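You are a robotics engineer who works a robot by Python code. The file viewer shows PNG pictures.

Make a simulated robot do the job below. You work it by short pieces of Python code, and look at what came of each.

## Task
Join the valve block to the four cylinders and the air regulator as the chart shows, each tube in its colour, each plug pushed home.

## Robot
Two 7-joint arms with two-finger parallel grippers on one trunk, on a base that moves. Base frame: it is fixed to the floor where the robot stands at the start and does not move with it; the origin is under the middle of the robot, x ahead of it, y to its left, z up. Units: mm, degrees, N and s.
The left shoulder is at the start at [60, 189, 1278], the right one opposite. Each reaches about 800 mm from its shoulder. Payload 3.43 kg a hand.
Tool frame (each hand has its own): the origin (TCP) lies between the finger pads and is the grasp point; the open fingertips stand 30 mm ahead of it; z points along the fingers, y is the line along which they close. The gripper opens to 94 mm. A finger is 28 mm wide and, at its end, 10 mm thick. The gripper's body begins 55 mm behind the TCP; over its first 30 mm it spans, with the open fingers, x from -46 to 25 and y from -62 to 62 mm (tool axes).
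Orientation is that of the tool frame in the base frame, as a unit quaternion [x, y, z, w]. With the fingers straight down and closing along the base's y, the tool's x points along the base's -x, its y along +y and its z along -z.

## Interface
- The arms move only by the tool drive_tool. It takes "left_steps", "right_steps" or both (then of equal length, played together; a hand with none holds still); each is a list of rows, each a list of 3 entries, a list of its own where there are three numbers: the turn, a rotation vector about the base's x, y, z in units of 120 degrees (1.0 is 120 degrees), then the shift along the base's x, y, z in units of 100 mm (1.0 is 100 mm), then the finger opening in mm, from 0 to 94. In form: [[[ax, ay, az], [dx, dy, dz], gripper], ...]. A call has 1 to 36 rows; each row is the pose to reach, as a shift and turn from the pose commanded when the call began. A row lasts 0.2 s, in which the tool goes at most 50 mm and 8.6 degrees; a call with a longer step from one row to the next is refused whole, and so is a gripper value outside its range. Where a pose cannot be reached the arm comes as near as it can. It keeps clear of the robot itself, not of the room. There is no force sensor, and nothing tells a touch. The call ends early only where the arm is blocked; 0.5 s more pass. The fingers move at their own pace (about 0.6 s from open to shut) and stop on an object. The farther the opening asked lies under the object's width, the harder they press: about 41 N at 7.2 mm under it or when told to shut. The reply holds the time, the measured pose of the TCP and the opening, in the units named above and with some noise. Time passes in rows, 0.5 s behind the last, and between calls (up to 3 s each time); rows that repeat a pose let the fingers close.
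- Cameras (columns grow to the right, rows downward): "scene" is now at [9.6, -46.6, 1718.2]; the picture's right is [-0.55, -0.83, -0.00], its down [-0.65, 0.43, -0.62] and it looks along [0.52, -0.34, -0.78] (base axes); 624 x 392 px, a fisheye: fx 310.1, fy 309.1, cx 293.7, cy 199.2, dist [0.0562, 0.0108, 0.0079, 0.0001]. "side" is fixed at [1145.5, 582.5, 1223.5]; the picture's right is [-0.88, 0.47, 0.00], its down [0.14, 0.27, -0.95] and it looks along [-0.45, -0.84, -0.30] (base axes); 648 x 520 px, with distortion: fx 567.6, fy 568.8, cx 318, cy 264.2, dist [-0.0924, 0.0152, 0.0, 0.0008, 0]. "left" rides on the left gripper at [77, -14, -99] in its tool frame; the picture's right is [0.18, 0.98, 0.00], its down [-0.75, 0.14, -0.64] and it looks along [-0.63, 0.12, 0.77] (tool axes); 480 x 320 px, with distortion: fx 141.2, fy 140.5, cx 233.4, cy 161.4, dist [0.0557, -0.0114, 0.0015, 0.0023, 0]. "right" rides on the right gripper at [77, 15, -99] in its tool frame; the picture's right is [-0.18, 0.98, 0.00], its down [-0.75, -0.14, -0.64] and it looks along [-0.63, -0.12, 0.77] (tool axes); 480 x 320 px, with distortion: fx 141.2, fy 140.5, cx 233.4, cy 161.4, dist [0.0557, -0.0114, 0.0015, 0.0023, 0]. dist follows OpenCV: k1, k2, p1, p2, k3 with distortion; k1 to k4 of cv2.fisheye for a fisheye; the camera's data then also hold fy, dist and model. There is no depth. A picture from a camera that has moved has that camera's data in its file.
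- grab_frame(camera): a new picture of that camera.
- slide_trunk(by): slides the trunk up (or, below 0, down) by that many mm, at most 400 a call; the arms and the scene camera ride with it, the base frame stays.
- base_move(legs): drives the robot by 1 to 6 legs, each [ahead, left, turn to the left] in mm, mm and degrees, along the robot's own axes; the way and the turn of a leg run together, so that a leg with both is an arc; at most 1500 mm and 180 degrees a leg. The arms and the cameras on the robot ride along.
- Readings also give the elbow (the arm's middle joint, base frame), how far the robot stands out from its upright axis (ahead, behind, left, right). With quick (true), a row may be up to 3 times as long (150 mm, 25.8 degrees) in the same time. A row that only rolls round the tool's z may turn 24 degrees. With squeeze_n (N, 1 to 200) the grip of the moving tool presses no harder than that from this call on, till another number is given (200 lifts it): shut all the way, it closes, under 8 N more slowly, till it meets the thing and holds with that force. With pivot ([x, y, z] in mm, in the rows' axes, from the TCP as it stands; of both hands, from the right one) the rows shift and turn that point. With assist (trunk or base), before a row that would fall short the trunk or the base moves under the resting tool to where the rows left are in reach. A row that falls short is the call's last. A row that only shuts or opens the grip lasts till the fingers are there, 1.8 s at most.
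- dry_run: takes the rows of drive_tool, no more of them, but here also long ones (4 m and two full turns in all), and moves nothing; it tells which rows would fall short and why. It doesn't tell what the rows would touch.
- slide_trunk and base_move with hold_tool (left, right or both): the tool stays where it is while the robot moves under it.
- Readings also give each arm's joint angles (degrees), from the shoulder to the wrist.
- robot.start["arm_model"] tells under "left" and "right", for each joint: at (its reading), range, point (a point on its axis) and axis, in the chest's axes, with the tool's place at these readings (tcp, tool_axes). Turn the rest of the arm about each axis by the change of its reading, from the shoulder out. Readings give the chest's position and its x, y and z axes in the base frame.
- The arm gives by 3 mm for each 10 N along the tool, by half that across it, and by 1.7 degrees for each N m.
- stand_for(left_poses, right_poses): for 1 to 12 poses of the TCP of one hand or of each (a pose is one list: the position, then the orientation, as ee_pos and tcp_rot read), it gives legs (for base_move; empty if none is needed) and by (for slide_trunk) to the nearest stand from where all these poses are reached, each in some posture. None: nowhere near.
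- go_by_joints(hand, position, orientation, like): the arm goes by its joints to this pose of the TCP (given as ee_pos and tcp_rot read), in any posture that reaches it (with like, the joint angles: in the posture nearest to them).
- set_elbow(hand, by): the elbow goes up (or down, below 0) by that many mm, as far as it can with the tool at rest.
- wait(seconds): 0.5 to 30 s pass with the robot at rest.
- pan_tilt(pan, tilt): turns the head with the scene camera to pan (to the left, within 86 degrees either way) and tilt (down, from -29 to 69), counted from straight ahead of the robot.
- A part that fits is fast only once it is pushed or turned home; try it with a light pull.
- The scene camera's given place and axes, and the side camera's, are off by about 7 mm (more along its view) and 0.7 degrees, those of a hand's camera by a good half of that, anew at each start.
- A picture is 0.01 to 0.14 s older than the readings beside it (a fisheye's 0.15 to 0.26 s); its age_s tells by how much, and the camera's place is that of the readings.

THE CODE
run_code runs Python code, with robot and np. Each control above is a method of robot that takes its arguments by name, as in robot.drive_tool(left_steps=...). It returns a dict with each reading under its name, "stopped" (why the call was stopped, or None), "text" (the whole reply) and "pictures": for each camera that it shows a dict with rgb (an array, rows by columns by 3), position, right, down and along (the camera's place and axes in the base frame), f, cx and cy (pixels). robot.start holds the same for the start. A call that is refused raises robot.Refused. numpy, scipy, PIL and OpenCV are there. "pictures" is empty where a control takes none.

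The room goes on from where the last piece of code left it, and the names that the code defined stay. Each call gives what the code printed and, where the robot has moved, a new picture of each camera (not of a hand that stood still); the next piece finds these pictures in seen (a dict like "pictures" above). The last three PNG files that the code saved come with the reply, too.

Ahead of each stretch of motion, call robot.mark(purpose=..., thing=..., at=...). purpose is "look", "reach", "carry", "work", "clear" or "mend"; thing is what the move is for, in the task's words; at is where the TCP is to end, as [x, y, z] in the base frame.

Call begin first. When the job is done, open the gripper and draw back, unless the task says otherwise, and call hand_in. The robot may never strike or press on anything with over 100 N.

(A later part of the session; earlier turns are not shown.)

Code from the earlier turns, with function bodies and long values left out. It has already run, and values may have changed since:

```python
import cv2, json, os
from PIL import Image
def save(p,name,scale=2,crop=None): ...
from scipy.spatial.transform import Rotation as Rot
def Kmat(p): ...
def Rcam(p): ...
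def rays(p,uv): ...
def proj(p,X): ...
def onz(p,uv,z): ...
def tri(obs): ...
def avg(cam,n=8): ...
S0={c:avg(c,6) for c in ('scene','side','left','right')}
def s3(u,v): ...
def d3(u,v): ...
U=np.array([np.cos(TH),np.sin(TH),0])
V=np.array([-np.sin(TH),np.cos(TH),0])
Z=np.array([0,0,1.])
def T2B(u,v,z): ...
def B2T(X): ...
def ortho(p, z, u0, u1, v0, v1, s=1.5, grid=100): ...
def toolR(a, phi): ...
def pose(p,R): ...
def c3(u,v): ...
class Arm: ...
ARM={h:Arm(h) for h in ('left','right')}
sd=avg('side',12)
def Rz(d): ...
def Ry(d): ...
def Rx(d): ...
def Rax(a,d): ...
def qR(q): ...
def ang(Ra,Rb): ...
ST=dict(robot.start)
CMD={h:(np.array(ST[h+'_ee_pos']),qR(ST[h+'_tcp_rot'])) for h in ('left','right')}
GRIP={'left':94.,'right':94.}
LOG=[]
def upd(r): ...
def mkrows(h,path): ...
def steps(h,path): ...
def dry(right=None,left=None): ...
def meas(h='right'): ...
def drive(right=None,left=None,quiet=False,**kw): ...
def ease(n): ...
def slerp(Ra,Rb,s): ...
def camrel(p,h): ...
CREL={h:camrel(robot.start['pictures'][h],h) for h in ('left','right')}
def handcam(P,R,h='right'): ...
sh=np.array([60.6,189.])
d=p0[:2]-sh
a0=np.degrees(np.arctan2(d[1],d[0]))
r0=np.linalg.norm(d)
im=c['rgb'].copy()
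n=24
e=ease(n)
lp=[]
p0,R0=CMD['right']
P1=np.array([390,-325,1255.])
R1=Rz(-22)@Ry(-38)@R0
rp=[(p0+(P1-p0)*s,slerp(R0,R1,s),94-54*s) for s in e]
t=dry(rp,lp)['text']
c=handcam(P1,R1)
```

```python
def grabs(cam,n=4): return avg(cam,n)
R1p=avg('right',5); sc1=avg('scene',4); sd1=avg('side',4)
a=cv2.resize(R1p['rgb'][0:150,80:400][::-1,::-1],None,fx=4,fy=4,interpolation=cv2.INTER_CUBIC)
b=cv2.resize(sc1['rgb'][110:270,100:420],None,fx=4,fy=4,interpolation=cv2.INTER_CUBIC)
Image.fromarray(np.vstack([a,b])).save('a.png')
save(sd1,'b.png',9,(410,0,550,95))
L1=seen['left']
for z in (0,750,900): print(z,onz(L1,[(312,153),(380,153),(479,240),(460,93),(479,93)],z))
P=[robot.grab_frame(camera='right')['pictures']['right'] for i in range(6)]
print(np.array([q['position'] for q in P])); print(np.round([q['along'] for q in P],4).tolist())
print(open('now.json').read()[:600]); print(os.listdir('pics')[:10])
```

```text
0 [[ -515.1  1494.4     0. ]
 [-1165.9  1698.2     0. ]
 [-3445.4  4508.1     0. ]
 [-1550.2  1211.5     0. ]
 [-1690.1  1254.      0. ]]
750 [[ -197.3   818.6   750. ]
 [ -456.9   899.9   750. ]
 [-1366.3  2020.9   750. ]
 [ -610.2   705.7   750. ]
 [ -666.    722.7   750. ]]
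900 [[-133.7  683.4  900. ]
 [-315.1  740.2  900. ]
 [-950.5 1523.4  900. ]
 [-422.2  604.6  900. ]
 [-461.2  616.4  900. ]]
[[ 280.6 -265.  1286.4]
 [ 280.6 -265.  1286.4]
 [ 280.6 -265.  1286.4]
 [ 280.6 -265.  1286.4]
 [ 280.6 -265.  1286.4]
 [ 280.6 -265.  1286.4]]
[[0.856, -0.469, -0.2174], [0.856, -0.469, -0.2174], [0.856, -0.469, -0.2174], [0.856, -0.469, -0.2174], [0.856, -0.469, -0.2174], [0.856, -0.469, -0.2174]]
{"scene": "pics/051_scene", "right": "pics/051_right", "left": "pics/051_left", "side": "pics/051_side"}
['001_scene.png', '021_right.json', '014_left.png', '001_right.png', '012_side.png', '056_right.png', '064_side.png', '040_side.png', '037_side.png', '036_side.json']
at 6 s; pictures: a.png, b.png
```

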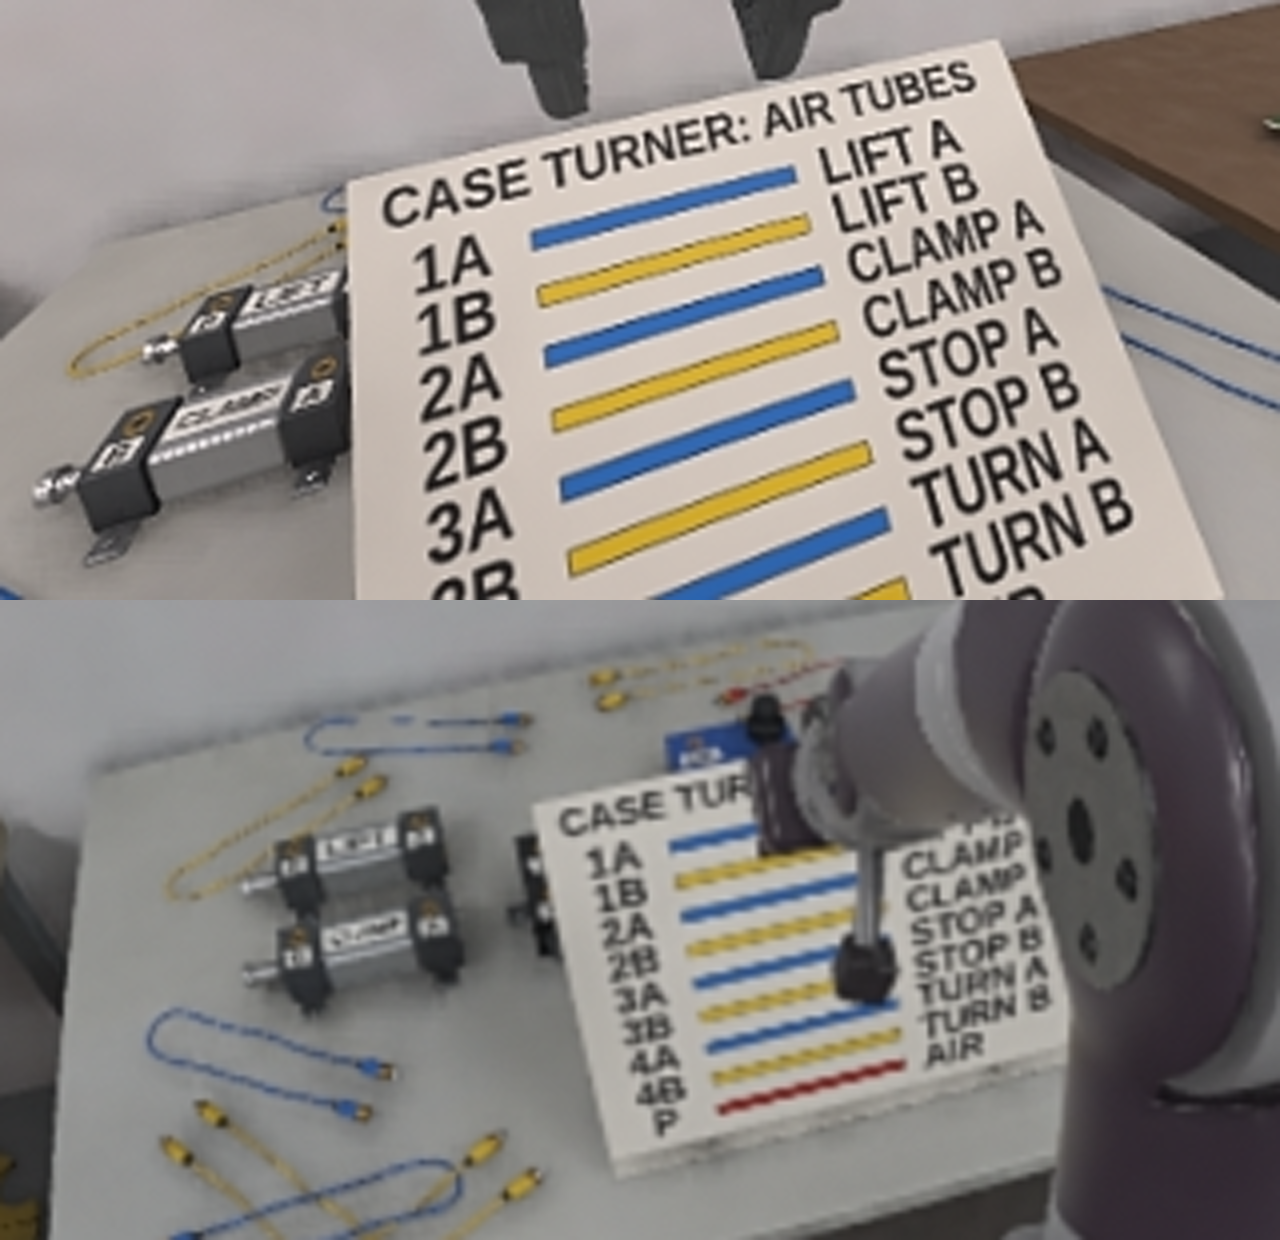

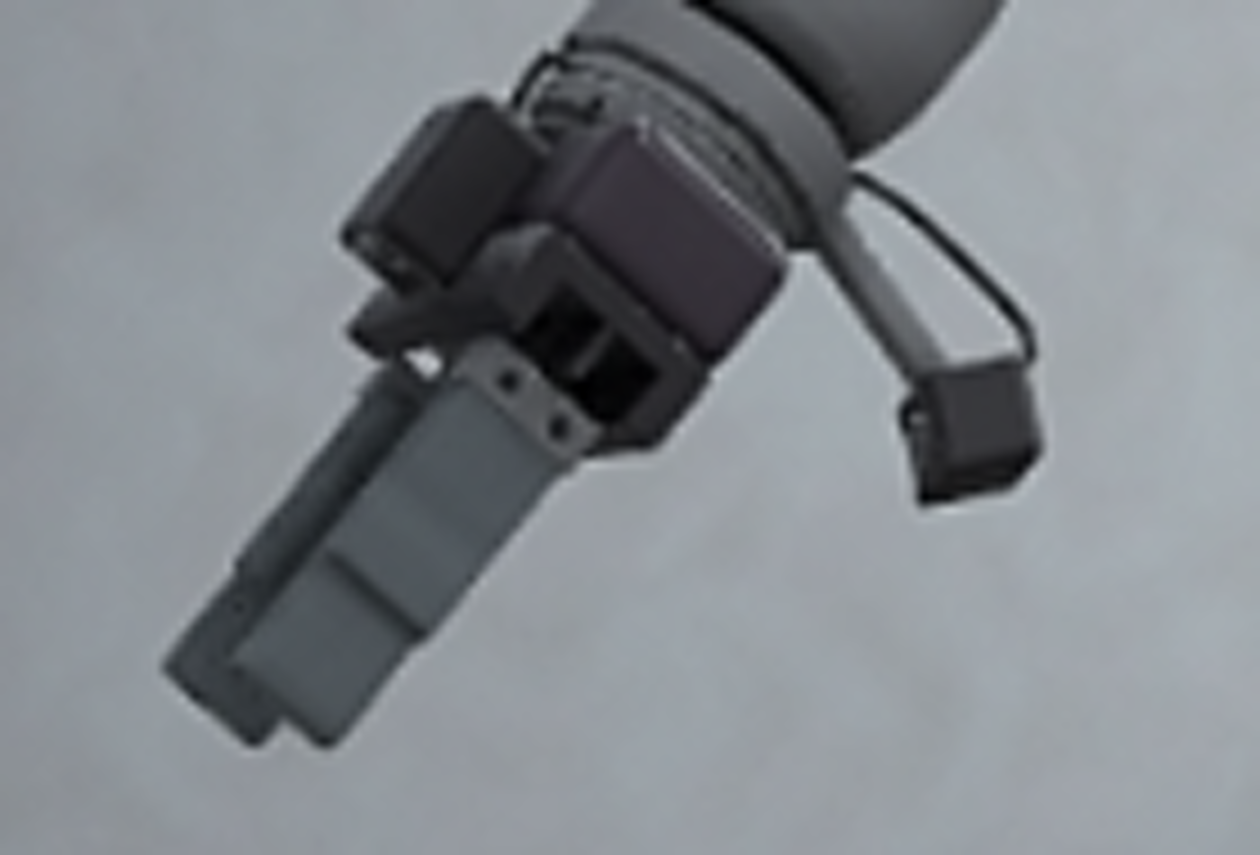

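```python
P,R=meas('right'); print('cam rel now',R.T@(R1p['position']-P),(R.T@Rcam(R1p)).round(4).tolist())
P,R=meas('left'); print('cam rel left',R.T@(seen['left']['position']-P), CREL['left'][0])
print(open('pics/056_right.json').read())
def chest(st=None):
    st=st or ST; return np.array(st['chest position']),np.array(st['chest axes']).T
def jac(arm,q):
    p,R,pts,ax=arm.fk(q); return p,R,np.vstack([np.cross(ax,p-pts).T,ax.T])
def dls(arm,q,p,R,it=20,W=None):
    q=np.array(q,float); W=np.ones(7) if W is None else W
    for i in range(it):
        pc,Rc,J=jac(arm,q); e=np.r_[(p-pc)/200,Rot.from_matrix(R@Rc.T).as_rotvec()]; J=J.copy(); J[:3]/=200
        if np.linalg.norm(e)<1e-4: break
        w=W.copy()
        for k in range(3):
            dq=np.degrees(w*(J.T@np.linalg.solve((J*w)@J.T+1e-4*np.eye(6),e)))
            bad=((q+dq<arm.rng[:,0])&(q<=arm.rng[:,0]+1e-6))|((q+dq>arm.rng[:,1])&(q>=arm.rng[:,1]-1e-6))
            if not bad.any(): break
            w[bad]=0
        dq*=min(1,10/(np.abs(dq).max()+1e-9)); q=np.clip(q+dq,arm.rng[:,0],arm.rng[:,1])
    return q,np.linalg.norm(e)
c0,C0=chest(robot.start)
for h,path in (('right',rp),('left',lp)):
    q=ARM[h].q0
    for p,R,g in path: q,e=dls(ARM[h],q,C0.T@(p-c0),C0.T@R)
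    print(h,q,ST[h+'_joint angles'])
    c1,C1=chest(); p,R,pts,ax=ARM[h].fk(ST[h+'_joint angles']); print(c1+C1@p,meas(h)[0],ang(C1@R,meas(h)[1]))
    p,R,pts,ax=ARM[h].fk(ARM[h].q0); print(c0+C0@p,robot.start[h+'_ee_pos'])
```

```text
cam rel now [  75.6   14.7 -100.2] [[-0.1823, -0.7545, -0.6305], [0.9832, -0.1408, -0.1158], [-0.0014, -0.6411, 0.7675]]
cam rel left [  76.7  -14.1 -100.8] [ 77.9 -14.1 -99. ]
{"position": [280.6, -265.0, 1286.4], "right": [0.499, 0.8595, 0.1104], "down": [0.1351, -0.2029, 0.9698], "along": [0.856, -0.469, -0.2174], "f": 141.2, "cx": 233.4, "cy": 161.4, "fy": 140.5, "dist": [0.0557, -0.0114, 0.0015, 0.0023, 0], "model": "radial", "age_s": 0.101}
right [ 22.9 -13.6  20.6 128.6   5.7   6.6  -6.4] [22.7, -10.9, 16.4, 131.4, 5.0, 5.3, -5.8]
[ 387.5 -322.3 1255.9] [ 387.6 -323.9 1253.9] 0.09686098335108628
[ 274.3 -308.2 1091.8] [275.3, -309.1, 1091.1]
left [ 95.    7.7   8.5 136.   -0.   28.  -33. ] [95.0, 4.5, 15.0, 132.4, -0.1, 28.2, -32.9]
[  36.5  445.9 1148.3] [  37.   444.1 1146.8] 0.1361225647315939
[ 470.1  -78.4 1138.9] [470.4, -79.4, 1138.8]
at 6 s; pictures: none, as the robot has not moved
```

```python
print(S0['right']['position'],robot.start['pictures']['right']['position'])
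ZP=864
BOX={'valve':(318,446,-118,118,820,864),'lift':(460,515,185,352,820,864),'clamp':(338,392,185,352,820,864),'liftrod':(475,500,350,400,832,855),'clamprod':(352,378,350,400,832,855),
     'stop':(455,512,-352,-185,820,864),'turn':(335,392,-352,-185,820,864),'stoprod':(472,497,-400,-350,832,855),'turnrod':(350,378,-400,-350,832,855),'air':(485,545,-200,-65,820,872),'knob':(493,537,-192,-148,872,922)}
def sd_box(X,b):
    c=np.array([(b[0]+b[1])/2,(b[2]+b[3])/2,(b[4]+b[5])/2]); h=np.array([b[1]-b[0],b[3]-b[2],b[5]-b[4]])/2
    q=np.abs(X-c)-h; return np.linalg.norm(np.maximum(q,0),axis=1)+np.minimum(q.max(1),0)
CH=np.array([[72,820],[252,820],[223,1120],[72,858.]])
def sd_chart(X):
    P=X[:,[0,2]]; d=np.full(len(X),1e9); ins=np.ones(len(X),bool)
    for i in range(4):
        a,b=CH[i],CH[(i+1)%4]; e=b-a; t=np.clip((P-a)@e/(e@e),0,1); d=np.minimum(d,np.linalg.norm(P-a-t[:,None]*e,axis=1))
        ins&=(e[0]*(P[:,1]-a[1])-e[1]*(P[:,0]-a[0]))>=0
    d=np.where(ins,-d,d); dv=np.maximum(X[:,1]-92,-338-X[:,1])
    return np.hypot(np.maximum(d,0),np.maximum(dv,0))+np.minimum(np.maximum(d,dv),0)
def env(Xt,r):
    out={'chart':(sd_chart(Xt)-r).min(),'wall':(752-Xt[:,0]-r).min(),'table':(sd_box(Xt,(0,752,-1900,1900,790,820))-r).min()}
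    for k,b in BOX.items(): out[k]=(sd_box(Xt,b)-r).min()
    return out
def boxpts(x0,x1,y0,y1,z0,z1,st=14):
    g=[np.linspace(a,b,max(2,int(np.ceil((b-a)/st))+1)) for a,b in ((x0,x1),(y0,y1),(z0,z1))]
    G=np.stack(np.meshgrid(*g,indexing='ij'),-1); m=np.ones(G.shape[:3],bool); m[1:-1,1:-1,1:-1]=False; return G[m]
BODY=np.vstack([boxpts(-25,25,-62,62,-115,-55),boxpts(-46,-25,-22,22,-112,-70),boxpts(-40,40,-40,40,-140,-115)])
CAMC=np.array([[83,16,-106.],[58,12,-122],[80,15,-125]]); 
def fingerpts(g): return np.vstack([boxpts(-14,14,s*g/2 if s>0 else -g/2-10,g/2+10 if s>0 else -g/2,0,30) for s in (1,-1)]+[boxpts(-14,14,s*g/2 if s>0 else -g/2-20,g/2+20 if s>0 else -g/2,-55,0) for s in (1,-1)])
def clear(q,c,C,h='right',g=30,fingers=False):
    p,R,pts,ax=ARM[h].fk(q); p=c+C@p; R=C@R; pts=c+pts@C.T
    X=[];r=[]
    for a,b,rad in ((1,2,58),(2,3,58),(3,4,52),(4,5,48),(5,6,46)):
        for t in np.linspace(0,1,6): X.append(pts[a]+(pts[b]-pts[a])*t); r.append(rad)
    X=np.vstack([X,p+BODY@R.T,p+CAMC@R.T]); r=np.r_[r,np.zeros(len(BODY)),[22,8,10]]
    if fingers:
        F=fingerpts(g); X=np.vstack([X,p+F@R.T]); r=np.r_[r,np.zeros(len(F))]
    o=env(B2T(X),r); k=min(o,key=o.get); return o[k],k
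def stand(u,v,hd,dz=0): return T2B(u,v,1279+dz),Rz(hd-17)
def ik_all(P,R,c,C,h='right',j3s=(-20,-5,10,25,40,55,70)):
    arm=ARM[h]; p=C.T@(P-c); Rl=C.T@R; W=p-205*Rl[:,2]; sy=190.3 if h=='left' else -187.4; sg=1 if h=='left' else -1
    d=W-np.array([58.3,sy,0.5]); az=np.arctan2(d[1],d[0]); r=np.hypot(d[0],d[1]); out=[]
    if abs(np.degrees(az))>129: return out
    for j3 in j3s:
        v=158.7+complex(158.9,34.5)*np.exp(1j*np.radians(j3)); L3=complex(270.4,-35); w=complex(d[2],r)
        cs=(abs(w)**2-abs(v)**2-abs(L3)**2)/(2*abs(v)*abs(L3))
        if abs(cs)>1: continue
        b=np.arccos(cs); j4=np.degrees(b+np.angle(v)-np.angle(L3))-j3
        j2=np.degrees(np.angle(w)-np.angle(v+L3*np.exp(1j*np.radians(j3+j4))))
        M=(Rz(np.degrees(az))@Ry(j2+j3+j4)).T@Rl
        for s in (1,-1):
            j6=s*np.degrees(np.arccos(np.clip(M[2,2],-1,1))); a5=np.degrees(np.arctan2(s*M[1,2],s*M[0,2]))
            N=(Rz(a5)@Ry(j6)).T@M; a7=np.degrees(np.arctan2(N[1,0],N[0,0]))
            q=np.array([sg*np.degrees(az),j2,j3,j4,-sg*a5,j6,-sg*a7])
            if (q>=arm.rng[:,0]).all() and (q<=arm.rng[:,1]).all(): out.append(q)
    return out
def tdir(deg): return np.cos(np.radians(deg))*U+np.sin(np.radians(deg))*V
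def gpt(phi,depth=7):
    c,s=np.cos(np.radians(phi)),np.sin(np.radians(phi)); return np.array([-14+depth*c,0,30-depth*s])
def pickpose(Xg,adeg,phi,depth=7):
    R=toolR(tdir(adeg),phi); return Xg-R@gpt(phi,depth),R
def insR(Ldeg,phi):
    L=tdir(Ldeg); c,s=np.cos(np.radians(phi)),np.sin(np.radians(phi)); z=-c*Z-s*L; x=-s*Z+c*L; return np.c_[x,np.cross(z,x),z]
def inspose(X,Ldeg,phi,up=20):
    R=insR(Ldeg,phi); return X+up*Z-R@gpt(phi),R
PORT={'1A':(358,90),'2A':(358,45),'3A':(358,0),'4A':(358,-45),'1B':(418,90),'2B':(418,45),'3B':(418,0),'4B':(418,-45),'P':(418,-90),'LA':(497,205),'LB':(497,335),'CA':(375,205),'CB':(375,335),'S1':(490,-205),'S2':(490,-335),'T1':(370,-205),'T2':(370,-335),'AIR':(522,-100)}
PICK={'B2a':(237,275,-122),'B2b':(197,298,-122),'Y3a':(232,432,35),'Y3b':(200,467,35),'B3a':(105,465,95),'B3b':(60,460,95),'Y4a':(128,190,-66),'Y4b':(85,165,-66),'Y2b':(616,248,-66),'B1b':(631,95,-106)}
def show(P,R,c,C):
    qs=ik_all(P,R,c,C); res=[]
    for s in (1,-1):
        cand=[(clear(q,c,C),q) for q in qs if q[5]*s>0]
        if cand:
            cand.sort(key=lambda t:abs(t[1][2]-12)); (d,k),q=cand[0]; res.append('%s clr %.0f %s'%(q.round(0).astype(int).tolist(),d,k))
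    return ' | '.join(res) or '--'
c,C=stand(-95,190,30)
for k,(u,v,a) in PICK.items(): print(k,show(*pickpose(T2B(u,v,828),a,38),c,C))
for k in ('1A','2A','1B','2B','3B','CA','CB','LA','LB'):
    for L in (-135,-90,-45,45,90,135,180): print(k,L,show(*inspose(T2B(*PORT[k],ZP),L,38),c,C))
```

```text
[ 198.3 -294.6 1189. ] [ 198.3 -294.6 1189. ]
B2a --
B2b --
Y3a [-52, 56, 70, 54, -133, 52, 0] clr 38 table | [-52, 85, 10, 101, 40, -63, -168] clr 37 table
Y3b [-59, 70, 40, 73, -128, 54, 3] clr 37 table | [-59, 84, 10, 94, 49, -57, -172] clr 37 table
B3a [-43, 86, 10, 106, -18, -73, 171] clr 37 table
B3b --
Y4a [-59, 84, 10, 97, -30, 42, 7] clr 37 table | [-59, 92, -5, 106, 149, -41, -172] clr 37 table
Y4b [-68, 85, 10, 101, -22, 37, 8] clr 37 table | [-68, 92, -5, 110, 158, -36, -172] clr 37 table
Y2b --
B1b --
1A -135 [49, 64, 25, 117, 136, 54, 151] clr -24 chart | [49, 72, 10, 126, -42, -55, -31] clr -24 chart
1A -90 [51, 46, 55, 72, 62, 41, -170] clr 46 valve | [51, 69, 10, 104, -106, -37, -5] clr 46 valve
1A -45 [40, 73, 10, 81, 27, 51, -169] clr 47 valve | [40, 73, 10, 81, -153, -51, 11] clr 47 valve
1A 45 [12, 81, -5, 86, -20, 55, 170] clr 46 lift | [12, 74, 10, 77, 161, -56, -10] clr 46 lift
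1A 90 [0, 55, 40, 77, -52, 43, 170] clr 46 clamp | [0, 70, 10, 98, 123, -39, -3] clr 46 clamp
1A 135 [-4, 70, 10, 121, -123, 46, -150] clr 20 chart | [-4, 70, 10, 121, 57, -46, 30] clr 20 chart
1A 180 [18, 77, 10, 134, 7, -79, 8] clr -50 chart
2A -135 [60, 71, 10, 123, 128, 49, 149] clr -24 chart | [60, 71, 10, 123, -52, -49, -31] clr -24 chart
2A -90 [57, 54, 40, 80, 56, 41, -172] clr 46 valve | [57, 69, 10, 100, -118, -38, 1] clr 46 valve
2A -45 [46, 74, 10, 78, 22, 54, -169] clr 45 air | [46, 74, 10, 78, -158, -54, 11] clr 45 air
2A 45 [17, 73, 10, 80, -24, 53, 169] clr 57 valve | [17, 73, 10, 80, 156, -53, -11] clr 57 valve
2A 90 [6, 47, 55, 70, -57, 42, 169] clr 46 clamp | [6, 69, 10, 103, 112, -37, 3] clr 46 clamp
2A 135 [5, 72, 10, 125, -133, 52, -148] clr -2 chart | [5, 72, 10, 125, 47, -52, 32] clr -3 chart
2A 180 [34, 78, 10, 134, -3, -80, -3] clr -66 chart
1B -135 [45, 69, 10, 116, 133, 47, 162] clr 35 chart | [45, 69, 10, 116, -47, -47, -18] clr 35 chart
1B -90 [47, 71, 10, 91, 63, 41, -168] clr 46 valve | [47, 71, 10, 91, -117, -41, 12] clr 46 valve
1B -45 [39, 79, 10, 61, -156, -64, 19] clr 48 air
1B 45 [14, 81, 10, 55, 162, -69, -17] clr 50 lift
1B 90 [4, 72, 10, 84, -51, 45, 163] clr 51 lift | [4, 72, 10, 84, 129, -45, -17] clr 51 lift
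1B 135 [2, 69, 10, 111, -118, 42, -165] clr 48 clamp | [2, 69, 10, 111, 62, -42, 15] clr 48 clamp
1B 180 [21, 72, 10, 125, 6, -65, 4] clr -8 chart
2B -135 [54, 69, 10, 113, 124, 44, 164] clr 35 chart | [54, 69, 10, 113, -56, -44, -16] clr 35 chart
2B -90 [54, 72, 10, 87, 55, 44, -164] clr 46 valve | [54, 72, 10, 87, -125, -44, 16] clr 46 valve
2B -45 [44, 80, 10, 58, -160, -67, 17] clr 38 air
2B 45 [19, 79, 10, 60, 158, -65, -18] clr 62 lift
2B 90 [10, 71, 10, 89, -59, 42, 166] clr 51 lift | [10, 71, 10, 89, 121, -42, -14] clr 51 lift
2B 135 [11, 69, 10, 115, -129, 46, -162] clr 51 clamp | [11, 69, 10, 115, 51, -46, 18] clr 51 clamp
2B 180 [33, 72, 10, 125, -2, -65, -2] clr -8 chart
3B -135 [62, 69, 10, 109, 112, 40, 168] clr 35 chart | [62, 69, 10, 109, -68, -40, -12] clr 35 chart
3B -90 [59, 73, 10, 81, 47, 48, -161] clr 54 turn | [59, 73, 10, 81, -133, -48, 19] clr 54 turn
3B -45 [49, 82, 10, 52, -163, -72, 16] clr 8 knob
3B 45 [24, 79, 10, 63, 154, -63, -20] clr 64 valve
3B 90 [16, 71, 10, 92, -68, 40, 169] clr 55 valve | [16, 71, 10, 92, 112, -40, -11] clr 55 valve
3B 135 [20, 70, 10, 117, -138, 49, -162] clr 37 chart | [20, 70, 10, 117, 42, -49, 18] clr 37 chart
3B 180 [44, 71, 10, 124, -10, -63, -7] clr -8 chart
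CA -135 [19, 45, 55, 95, 154, 51, 169] clr -6 chart | [19, 72, 10, 125, -23, -61, -16] clr -6 chart
CA -90 [30, 77, -5, 114, 97, 38, 171] clr 46 valve | [30, 69, 10, 105, -85, -38, -7] clr 46 valve
CA -45 [24, 74, 10, 78, 38, 51, -162] clr 51 valve | [24, 74, 10, 78, -142, -51, 18] clr 51 valve
CA 45 --
CA 90 [-12, 75, 10, 75, -35, 53, 161] clr 46 clamp | [-12, 75, 10, 75, 145, -53, -19] clr 46 clamp
CA 135 [-19, 46, 55, 71, -76, 39, 167] clr 64 clamp | [-19, 69, 10, 103, 91, -38, 3] clr 64 clamp
CA 180 [-10, 54, 40, 105, -151, 53, -165] clr 57 chart | [-10, 71, 10, 124, 27, -59, 18] clr 57 chart
CB -135 [-8, 69, 10, 115, -5, -52, -2] clr 64 clamp
CB -90 [8, 54, 40, 79, 103, 36, -170] clr 46 clamp | [8, 69, 10, 100, -69, -38, 1] clr 46 clamp
CB -45 [8, 77, 10, 67, 45, 53, -150] clr 46 lift | [8, 77, 10, 67, -135, -53, 30] clr 46 lift
CB 45 --
CB 90 [-23, 92, 10, 28, 158, -83, -28] clr 73 clamprod
CB 135 [-30, 75, 10, 75, -54, 47, 152] clr 74 clamprod | [-30, 75, 10, 75, 126, -47, -28] clr 74 clamprod
CB 180 [-28, 46, 55, 72, -115, 35, 170] clr 74 clamp | [-28, 69, 10, 104, 54, -40, 4] clr 74 clamp
LA -135 [23, 47, 55, 68, 132, 31, -168] clr 46 valve | [23, 69, 10, 101, -38, -38, 0] clr 46 valve
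LA -90 [30, 75, 10, 73, 64, 43, -147] clr 55 valve | [30, 75, 10, 73, -116, -43, 33] clr 55 valve
LA -45 --
LA 45 --
LA 90 [-4, 92, 10, 27, 148, -76, -41] clr 46 lift
LA 135 [-6, 73, 10, 80, -77, 39, 153] clr 47 clamp | [-6, 73, 10, 80, 103, -39, -27] clr 46 clamp
LA 180 [4, 40, 70, 58, -143, 27, 167] clr 46 clamp | [4, 69, 10, 103, 25, -40, 2] clr 46 clamp
LB -135 [3, 56, 40, 70, 153, 25, -170] clr 46 clamp | [3, 71, 10, 91, -22, -31, 5] clr 46 clamp
LB -90 [14, 77, 10, 66, 72, 39, -137] clr 46 lift | [14, 77, 10, 66, -108, -39, 43] clr 46 lift
LB -45 --
LB 45 --
LB 90 --
LB 135 [-18, 85, 10, 45, -49, 54, 128] clr 64 clamp | [-18, 85, 10, 45, 131, -54, -52] clr 64 clamp
LB 180 [-13, 72, 10, 85, -122, 30, 162] clr 46 clamp | [-13, 72, 10, 85, 58, -30, -18] clr 46 clamp
at 6 s; pictures: none, as the robot has not moved
```

```python
def show(P,R,c,C,h):
    qs=ik_all(P,R,c,C,h); res=[]
    for s in (1,-1):
        cand=[q for q in qs if q[5]*s>0]
        if cand:
            cand.sort(key=lambda q:abs(q[2]-12)); q=cand[0]; d,k=clear(q,c,C,h); res.append('%s clr %.0f %s'%(q.round(0).astype(int).tolist(),d,k))
    return ' | '.join(res) or '--'
c,C=stand(-92,200,-30)
for k,(u,v,a) in PICK.items():
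    for phi in (38,44): print(k,phi,show(*pickpose(T2B(u,v,828),a,phi),c,C,'left'))
for k in ('1A','2A','1B','2B','3A','3B','CA','CB','LA','LB'):
    for L in (-135,-90,90,135,180): print(k,L,show(*inspose(T2B(*PORT[k],ZP),L,40),c,C,'left'))
print('legs',B2T(onz(S0['scene'],[s3(570,1028),s3(462,1025),s3(1625,660)],0)),B2T(onz(S0['right'],[s3(938,285),s3(490,225),s3(392,230)],0)),B2T(onz(L1,[(146,55),(150,90)],0)))
```

```text
B2a 38 [48, 84, 10, 98, 48, 43, -11] clr 9 clamp | [48, 84, 10, 98, -132, -43, 169] clr 9 clamp
B2a 44 [46, 81, 10, 104, 56, 36, -17] clr 15 clamp | [46, 81, 10, 104, -124, -36, 163] clr 15 clamp
B2b 38 [55, 85, 10, 103, 44, 38, -16] clr 37 table | [55, 85, 10, 103, -136, -38, 164] clr 37 table
B2b 44 [53, 83, 10, 109, 54, 30, -25] clr 47 table | [53, 83, 10, 109, -126, -30, 155] clr 47 table
Y3a 38 [22, 110, 10, 127, 34, -107, -139] clr 37 table
Y3a 44 [36, 106, 10, 130, 21, -107, -152] clr 47 table
Y3b 38 [117, 111, 10, 127, -39, -103, 132] clr 37 table
Y3b 44 [98, 107, 10, 130, -24, -106, 148] clr 47 table
B3a 38 [-5, 102, 10, 125, -112, 41, 81] clr 37 table | [-5, 102, 10, 125, 68, -41, -99] clr 37 table
B3a 44 [6, 102, 10, 129, -125, 50, 86] clr 47 table | [6, 102, 10, 129, 55, -50, -94] clr 47 table
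B3b 38 [-37, 106, 10, 126, -129, 18, 119] clr 1 chart | [-37, 106, 10, 126, 51, -18, -61] clr 1 chart
B3b 44 [-29, 107, 10, 131, -142, 30, 128] clr -28 chart | [-29, 107, 10, 131, 38, -30, -52] clr -28 chart
Y4a 38 [111, 113, 10, 127, 130, 34, -113] clr 37 table | [111, 113, 10, 127, -50, -34, 67] clr 37 table
Y4a 44 [29, 113, 10, 131, -41, -96, 118] clr 47 table
Y4b 38 --
Y4b 44 [-113, 107, 10, 130, 45, -83, -115] clr 47 table
Y2b 38 [39, 102, 10, 26, 71, 53, 53] clr 13 lift | [39, 102, 10, 26, -109, -53, -127] clr 13 lift
Y2b 44 [37, 98, 10, 31, 67, 48, 57] clr 18 lift | [37, 98, 10, 31, -113, -48, -123] clr 18 lift
B1b 38 --
B1b 44 --
1A -135 [-31, 73, 10, 85, -61, 45, 163] clr -29 chart | [-31, 73, 10, 85, 119, -45, -17] clr -29 chart
1A -90 [-23, 84, 10, 50, 156, -72, -22] clr 40 valve
1A 90 [13, 70, 10, 106, 113, 42, 171] clr 40 clamp | [13, 70, 10, 106, -67, -42, -9] clr 40 clamp
1A 135 [-5, 72, 10, 122, -7, -63, -4] clr 19 chart
1A 180 [-29, 70, 10, 112, -132, 47, -166] clr -50 chart | [-29, 70, 10, 112, 48, -47, 14] clr -50 chart
2A -135 [-34, 76, 10, 73, -52, 50, 154] clr -34 chart | [-34, 76, 10, 73, 128, -50, -26] clr -34 chart
2A -90 [-26, 95, 10, 21, 159, -88, -27] clr 11 chart
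2A 90 [6, 47, 55, 70, 106, 38, -169] clr 40 clamp | [6, 70, 10, 103, -63, -41, -4] clr 40 clamp
2A 135 [-13, 71, 10, 116, -2, -57, -1] clr -6 chart
2A 180 [-33, 47, 55, 72, -111, 38, 171] clr -64 chart | [-33, 70, 10, 104, 59, -42, 6] clr -64 chart
1B -135 [-24, 75, 10, 75, -61, 46, 153] clr 23 chart | [-24, 75, 10, 75, 119, -46, -27] clr 23 chart
1B -90 [-18, 97, 10, 18, 154, -87, -34] clr 14 chart
1B 90 [16, 71, 10, 93, 97, 39, -171] clr 45 lift | [16, 71, 10, 93, -83, -39, 9] clr 45 lift
1B 135 [2, 70, 10, 112, -14, -52, -4] clr 42 clamp
1B 180 [-20, 40, 70, 60, -119, 34, 166] clr -15 chart | [-20, 70, 10, 105, 45, -43, 6] clr -14 chart
2B -135 [-27, 79, 10, 62, -52, 53, 144] clr 18 chart | [-27, 79, 10, 62, 128, -53, -36] clr 18 chart
2B -90 --
2B 90 [10, 72, 10, 89, 100, 38, -166] clr 45 lift | [10, 72, 10, 89, -80, -38, 14] clr 45 lift
2B 135 [-5, 70, 10, 107, -8, -47, -2] clr 45 clamp
2B 180 [-24, 56, 40, 76, -117, 36, 169] clr -14 chart | [-24, 71, 10, 97, 57, -39, -3] clr -14 chart
3A -135 [-36, 81, 10, 58, 135, -58, -35] clr -38 chart
3A -90 --
3A 90 [-1, 56, 40, 77, 113, 37, -170] clr 47 clamp | [-1, 71, 10, 98, -61, -39, 2] clr 47 clamp
3A 135 [-19, 70, 10, 110, 4, -50, 1] clr -22 chart
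3A 180 [-36, 64, 25, 85, -106, 38, 170] clr -64 chart | [-36, 71, 10, 95, 71, -38, -6] clr -64 chart
3B -135 [-30, 86, 10, 44, 135, -61, -45] clr 6 chart
3B -90 --
3B 90 [4, 73, 10, 84, 101, 36, -161] clr 50 valve | [4, 73, 10, 84, -79, -36, 19] clr 50 valve
3B 135 [-12, 70, 10, 101, -3, -41, 0] clr 33 chart
3B 180 [-28, 72, 10, 87, -110, 35, 165] clr -14 chart | [-28, 72, 10, 87, 70, -35, -15] clr -14 chart
CA -135 [-19, 70, 10, 106, -93, 40, -171] clr -12 chart | [-19, 70, 10, 106, 87, -40, 9] clr -12 chart
CA -90 [-12, 75, 10, 78, -37, 53, 164] clr 40 valve | [-12, 75, 10, 78, 143, -53, -16] clr 40 valve
CA 90 [34, 78, -5, 114, 93, 40, 170] clr 40 clamp | [34, 70, 10, 105, -88, -40, -8] clr 40 clamp
CA 135 [24, 37, 70, 85, 148, 50, 170] clr 60 clamp | [24, 73, 10, 126, -27, -65, -20] clr 60 clamp
CA 180 [-8, 37, 70, 86, -149, 51, -170] clr 55 chart | [-8, 74, 10, 126, 26, -65, 19] clr 46 chart
CB -135 [3, 72, 10, 121, -128, 51, -151] clr 60 clamp | [3, 72, 10, 121, 52, -51, 29] clr 60 clamp
CB -90 [4, 56, 40, 76, -57, 44, 170] clr 40 clamp | [4, 71, 10, 97, 118, -41, -3] clr 40 clamp
CB 90 [56, 56, 40, 77, 57, 44, -170] clr 70 clamprod | [56, 71, 10, 97, -118, -41, 3] clr 69 clamprod
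CB 135 [57, 72, 10, 121, 128, 51, 151] clr 70 clamprod | [57, 72, 10, 121, -52, -51, -29] clr 70 clamprod
CB 180 [30, 78, 10, 132, 0, -80, 0] clr 72 clamp
LA -135 [-6, 73, 10, 83, -83, 40, 159] clr 40 valve | [-6, 73, 10, 83, 97, -40, -21] clr 40 valve
LA -90 [-3, 90, 10, 34, 146, -73, -39] clr 49 valve
LA 90 [33, 76, 10, 73, 65, 45, -150] clr 40 lift | [33, 76, 10, 73, -115, -45, 30] clr 40 lift
LA 135 [26, 48, 55, 70, 132, 35, -171] clr 40 clamp | [26, 70, 10, 102, -39, -42, -3] clr 40 clamp
LA 180 [6, 70, 10, 106, 22, -46, 4] clr 40 clamp
LB -135 [12, 56, 40, 78, -109, 37, 170] clr 40 clamp | [12, 70, 10, 99, 64, -40, -1] clr 40 clamp
LB -90 [11, 79, 10, 64, -48, 54, 148] clr 40 lift | [11, 79, 10, 64, 132, -54, -32] clr 40 lift
LB 90 [49, 79, 10, 64, 49, 54, -148] clr 70 liftrod | [49, 79, 10, 64, -131, -54, 32] clr 69 liftrod
LB 135 [48, 56, 40, 78, 109, 37, -170] clr 60 clamp | [48, 70, 10, 99, -64, -40, 1] clr 60 clamp
LB 180 [30, 70, 10, 112, 0, -52, 0] clr 39 clamp
legs [[   80.6   554.      0. ]
 [  128.4   765.1     0. ]
 [  116.7 -2141.7     0. ]] [[  84.7  558.1    0. ]
 [  72.8 -559.3    0. ]
 [ 113.  -789.6    0. ]] [[ 72.9 572.1   0. ]
 [133.2 790.5   0. ]]
at 6 s; pictures: none, as the robot has not moved
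```

```python
def legto(u,v,hd):
    x,y,h=ST['robot x, y, heading']; tgt=T2B(u,v,0)[:2]; th=np.radians(hd-17-h)
    d=Rz(-h)[:2,:2]@(tgt-np.array([x,y]))
    if abs(th)>1e-4:
        a,b=np.sin(th)/th,(1-np.cos(th))/th; d=np.linalg.solve(np.array([[a,-b],[b,a]]),d)
    return [float(d[0]),float(d[1]),float(np.degrees(th))]
def resync():
    for h in ('left','right'): CMD[h]=meas(h)
def where():
    x,y,h=ST['robot x, y, heading']; t=B2T([x,y,0]); return round(t[0],1),round(t[1],1),round(h+17,1),ST['chest position'][2]
leg=legto(-85,215,0); print(leg)
robot.mark(purpose='reach',thing='blue tube for 2A to CLAMP A: drive up to the table',at=T2B(-48,660,1147).tolist())
r=robot.base_move(legs=[leg]); upd(r); resync(); print(r['text']); print(where())
```

```text
[361.75717909107715, 17.096909813143792, -16.9]
time_s: 8.3
left_ee_pos: [524.9, 376.3, 1149.5]
left_tcp_rot: [-0.383, 0.924, -0.001, -0.002]
left_gripper_width: 94.0
left_joint angles: [94.9, 4.4, 15.0, 132.4, -0.2, 28.3, -32.8]
left_elbow: [494.1, 223.6, 1576.0]
right_ee_pos: [639.8, -459.1, 1254.7]
right_tcp_rot: [0.312, 0.893, -0.108, 0.305]
right_gripper_width: 40.0
right_joint angles: [22.7, -10.9, 16.4, 131.4, 5.1, 5.3, -5.8]
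right_elbow: [378.0, -247.9, 1587.9]
trunk travel left (down, up): [-852.0, 138.0]
robot x, y, heading: [360.5, -36.8, -16.8]
stands out: [427.0, 245.0, 492.0, 363.0]
chest position: [360.9, -37.1, 1279.7]
chest axes: [[0.9571, -0.2896, -0.0007], [0.2896, 0.9571, -0.0005], [0.0008, 0.0003, 1.0]]
head pan, tilt: [-33.6, 51.5]
(np.float64(-84.9), np.float64(212.7), 0.2, 1279.7)
at 8 s; pictures: scene, right, left, side
```

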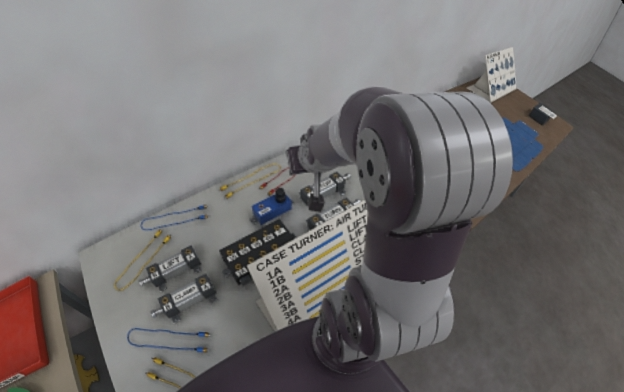

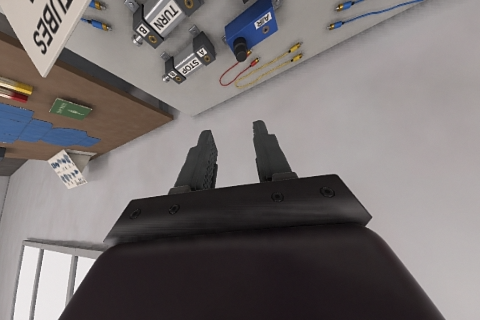

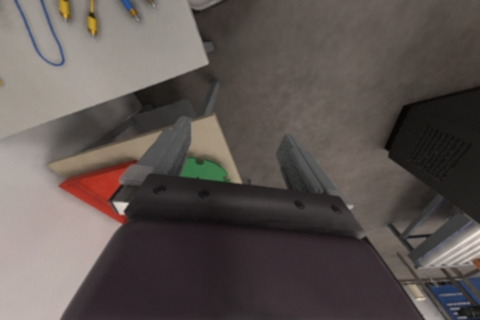

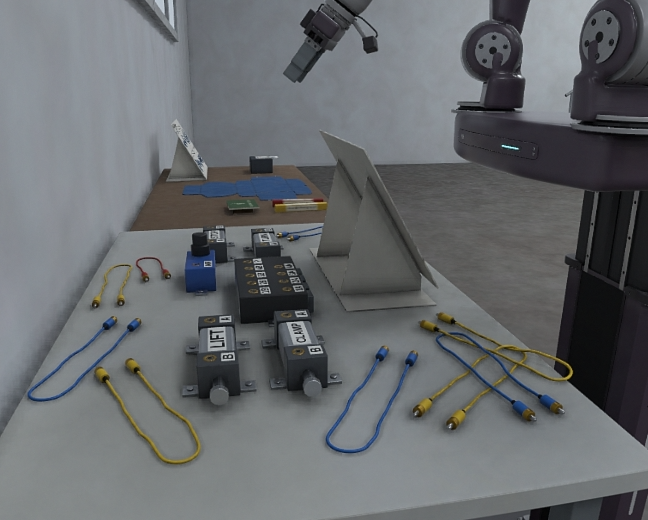

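```python
sc2=avg('scene',8); sd2=avg('side',4); R2p=avg('right',5); L2p=avg('left',5)
for uv in [(562,330),(580,230),(566,260),(636,215)]:
    d=rays(sd2,uv)[0]; o=B2T(sd2['position']); dt=np.array([d@U,d@V,d[2]])
    print(uv,[(o+dt*(v-o[1])/dt[1]-np.array([-84.9,212.7,0])).round(0).tolist() for v in (112,137,162,287,312)])
save(sc2,'a.png',7,(105,160,365,370))
a=cv2.resize(R2p['rgb'][0:110,70:400][::-1,::-1],None,fx=5,fy=5,interpolation=cv2.INTER_CUBIC); Image.fromarray(a).save('b.png')
Image.fromarray(ortho(sc2,864,250,650,-420,420,2.2,50)).save('c.png')
```

```text
(562, 330) [[-111.0, -101.0, 753.0], [-93.0, -76.0, 766.0], [-75.0, -51.0, 779.0], [18.0, 74.0, 842.0], [36.0, 99.0, 855.0]]
(580, 230) [[-120.0, -101.0, 961.0], [-101.0, -76.0, 968.0], [-82.0, -51.0, 975.0], [11.0, 74.0, 1011.0], [30.0, 99.0, 1018.0]]
(566, 260) [[-98.0, -101.0, 902.0], [-80.0, -76.0, 911.0], [-62.0, -51.0, 920.0], [29.0, 74.0, 963.0], [47.0, 99.0, 972.0]]
(636, 215) [[-244.0, -101.0, 986.0], [-222.0, -76.0, 992.0], [-200.0, -51.0, 999.0], [-90.0, 74.0, 1031.0], [-67.0, 99.0, 1037.0]]
at 8 s; pictures: a.png, b.png, c.png
```

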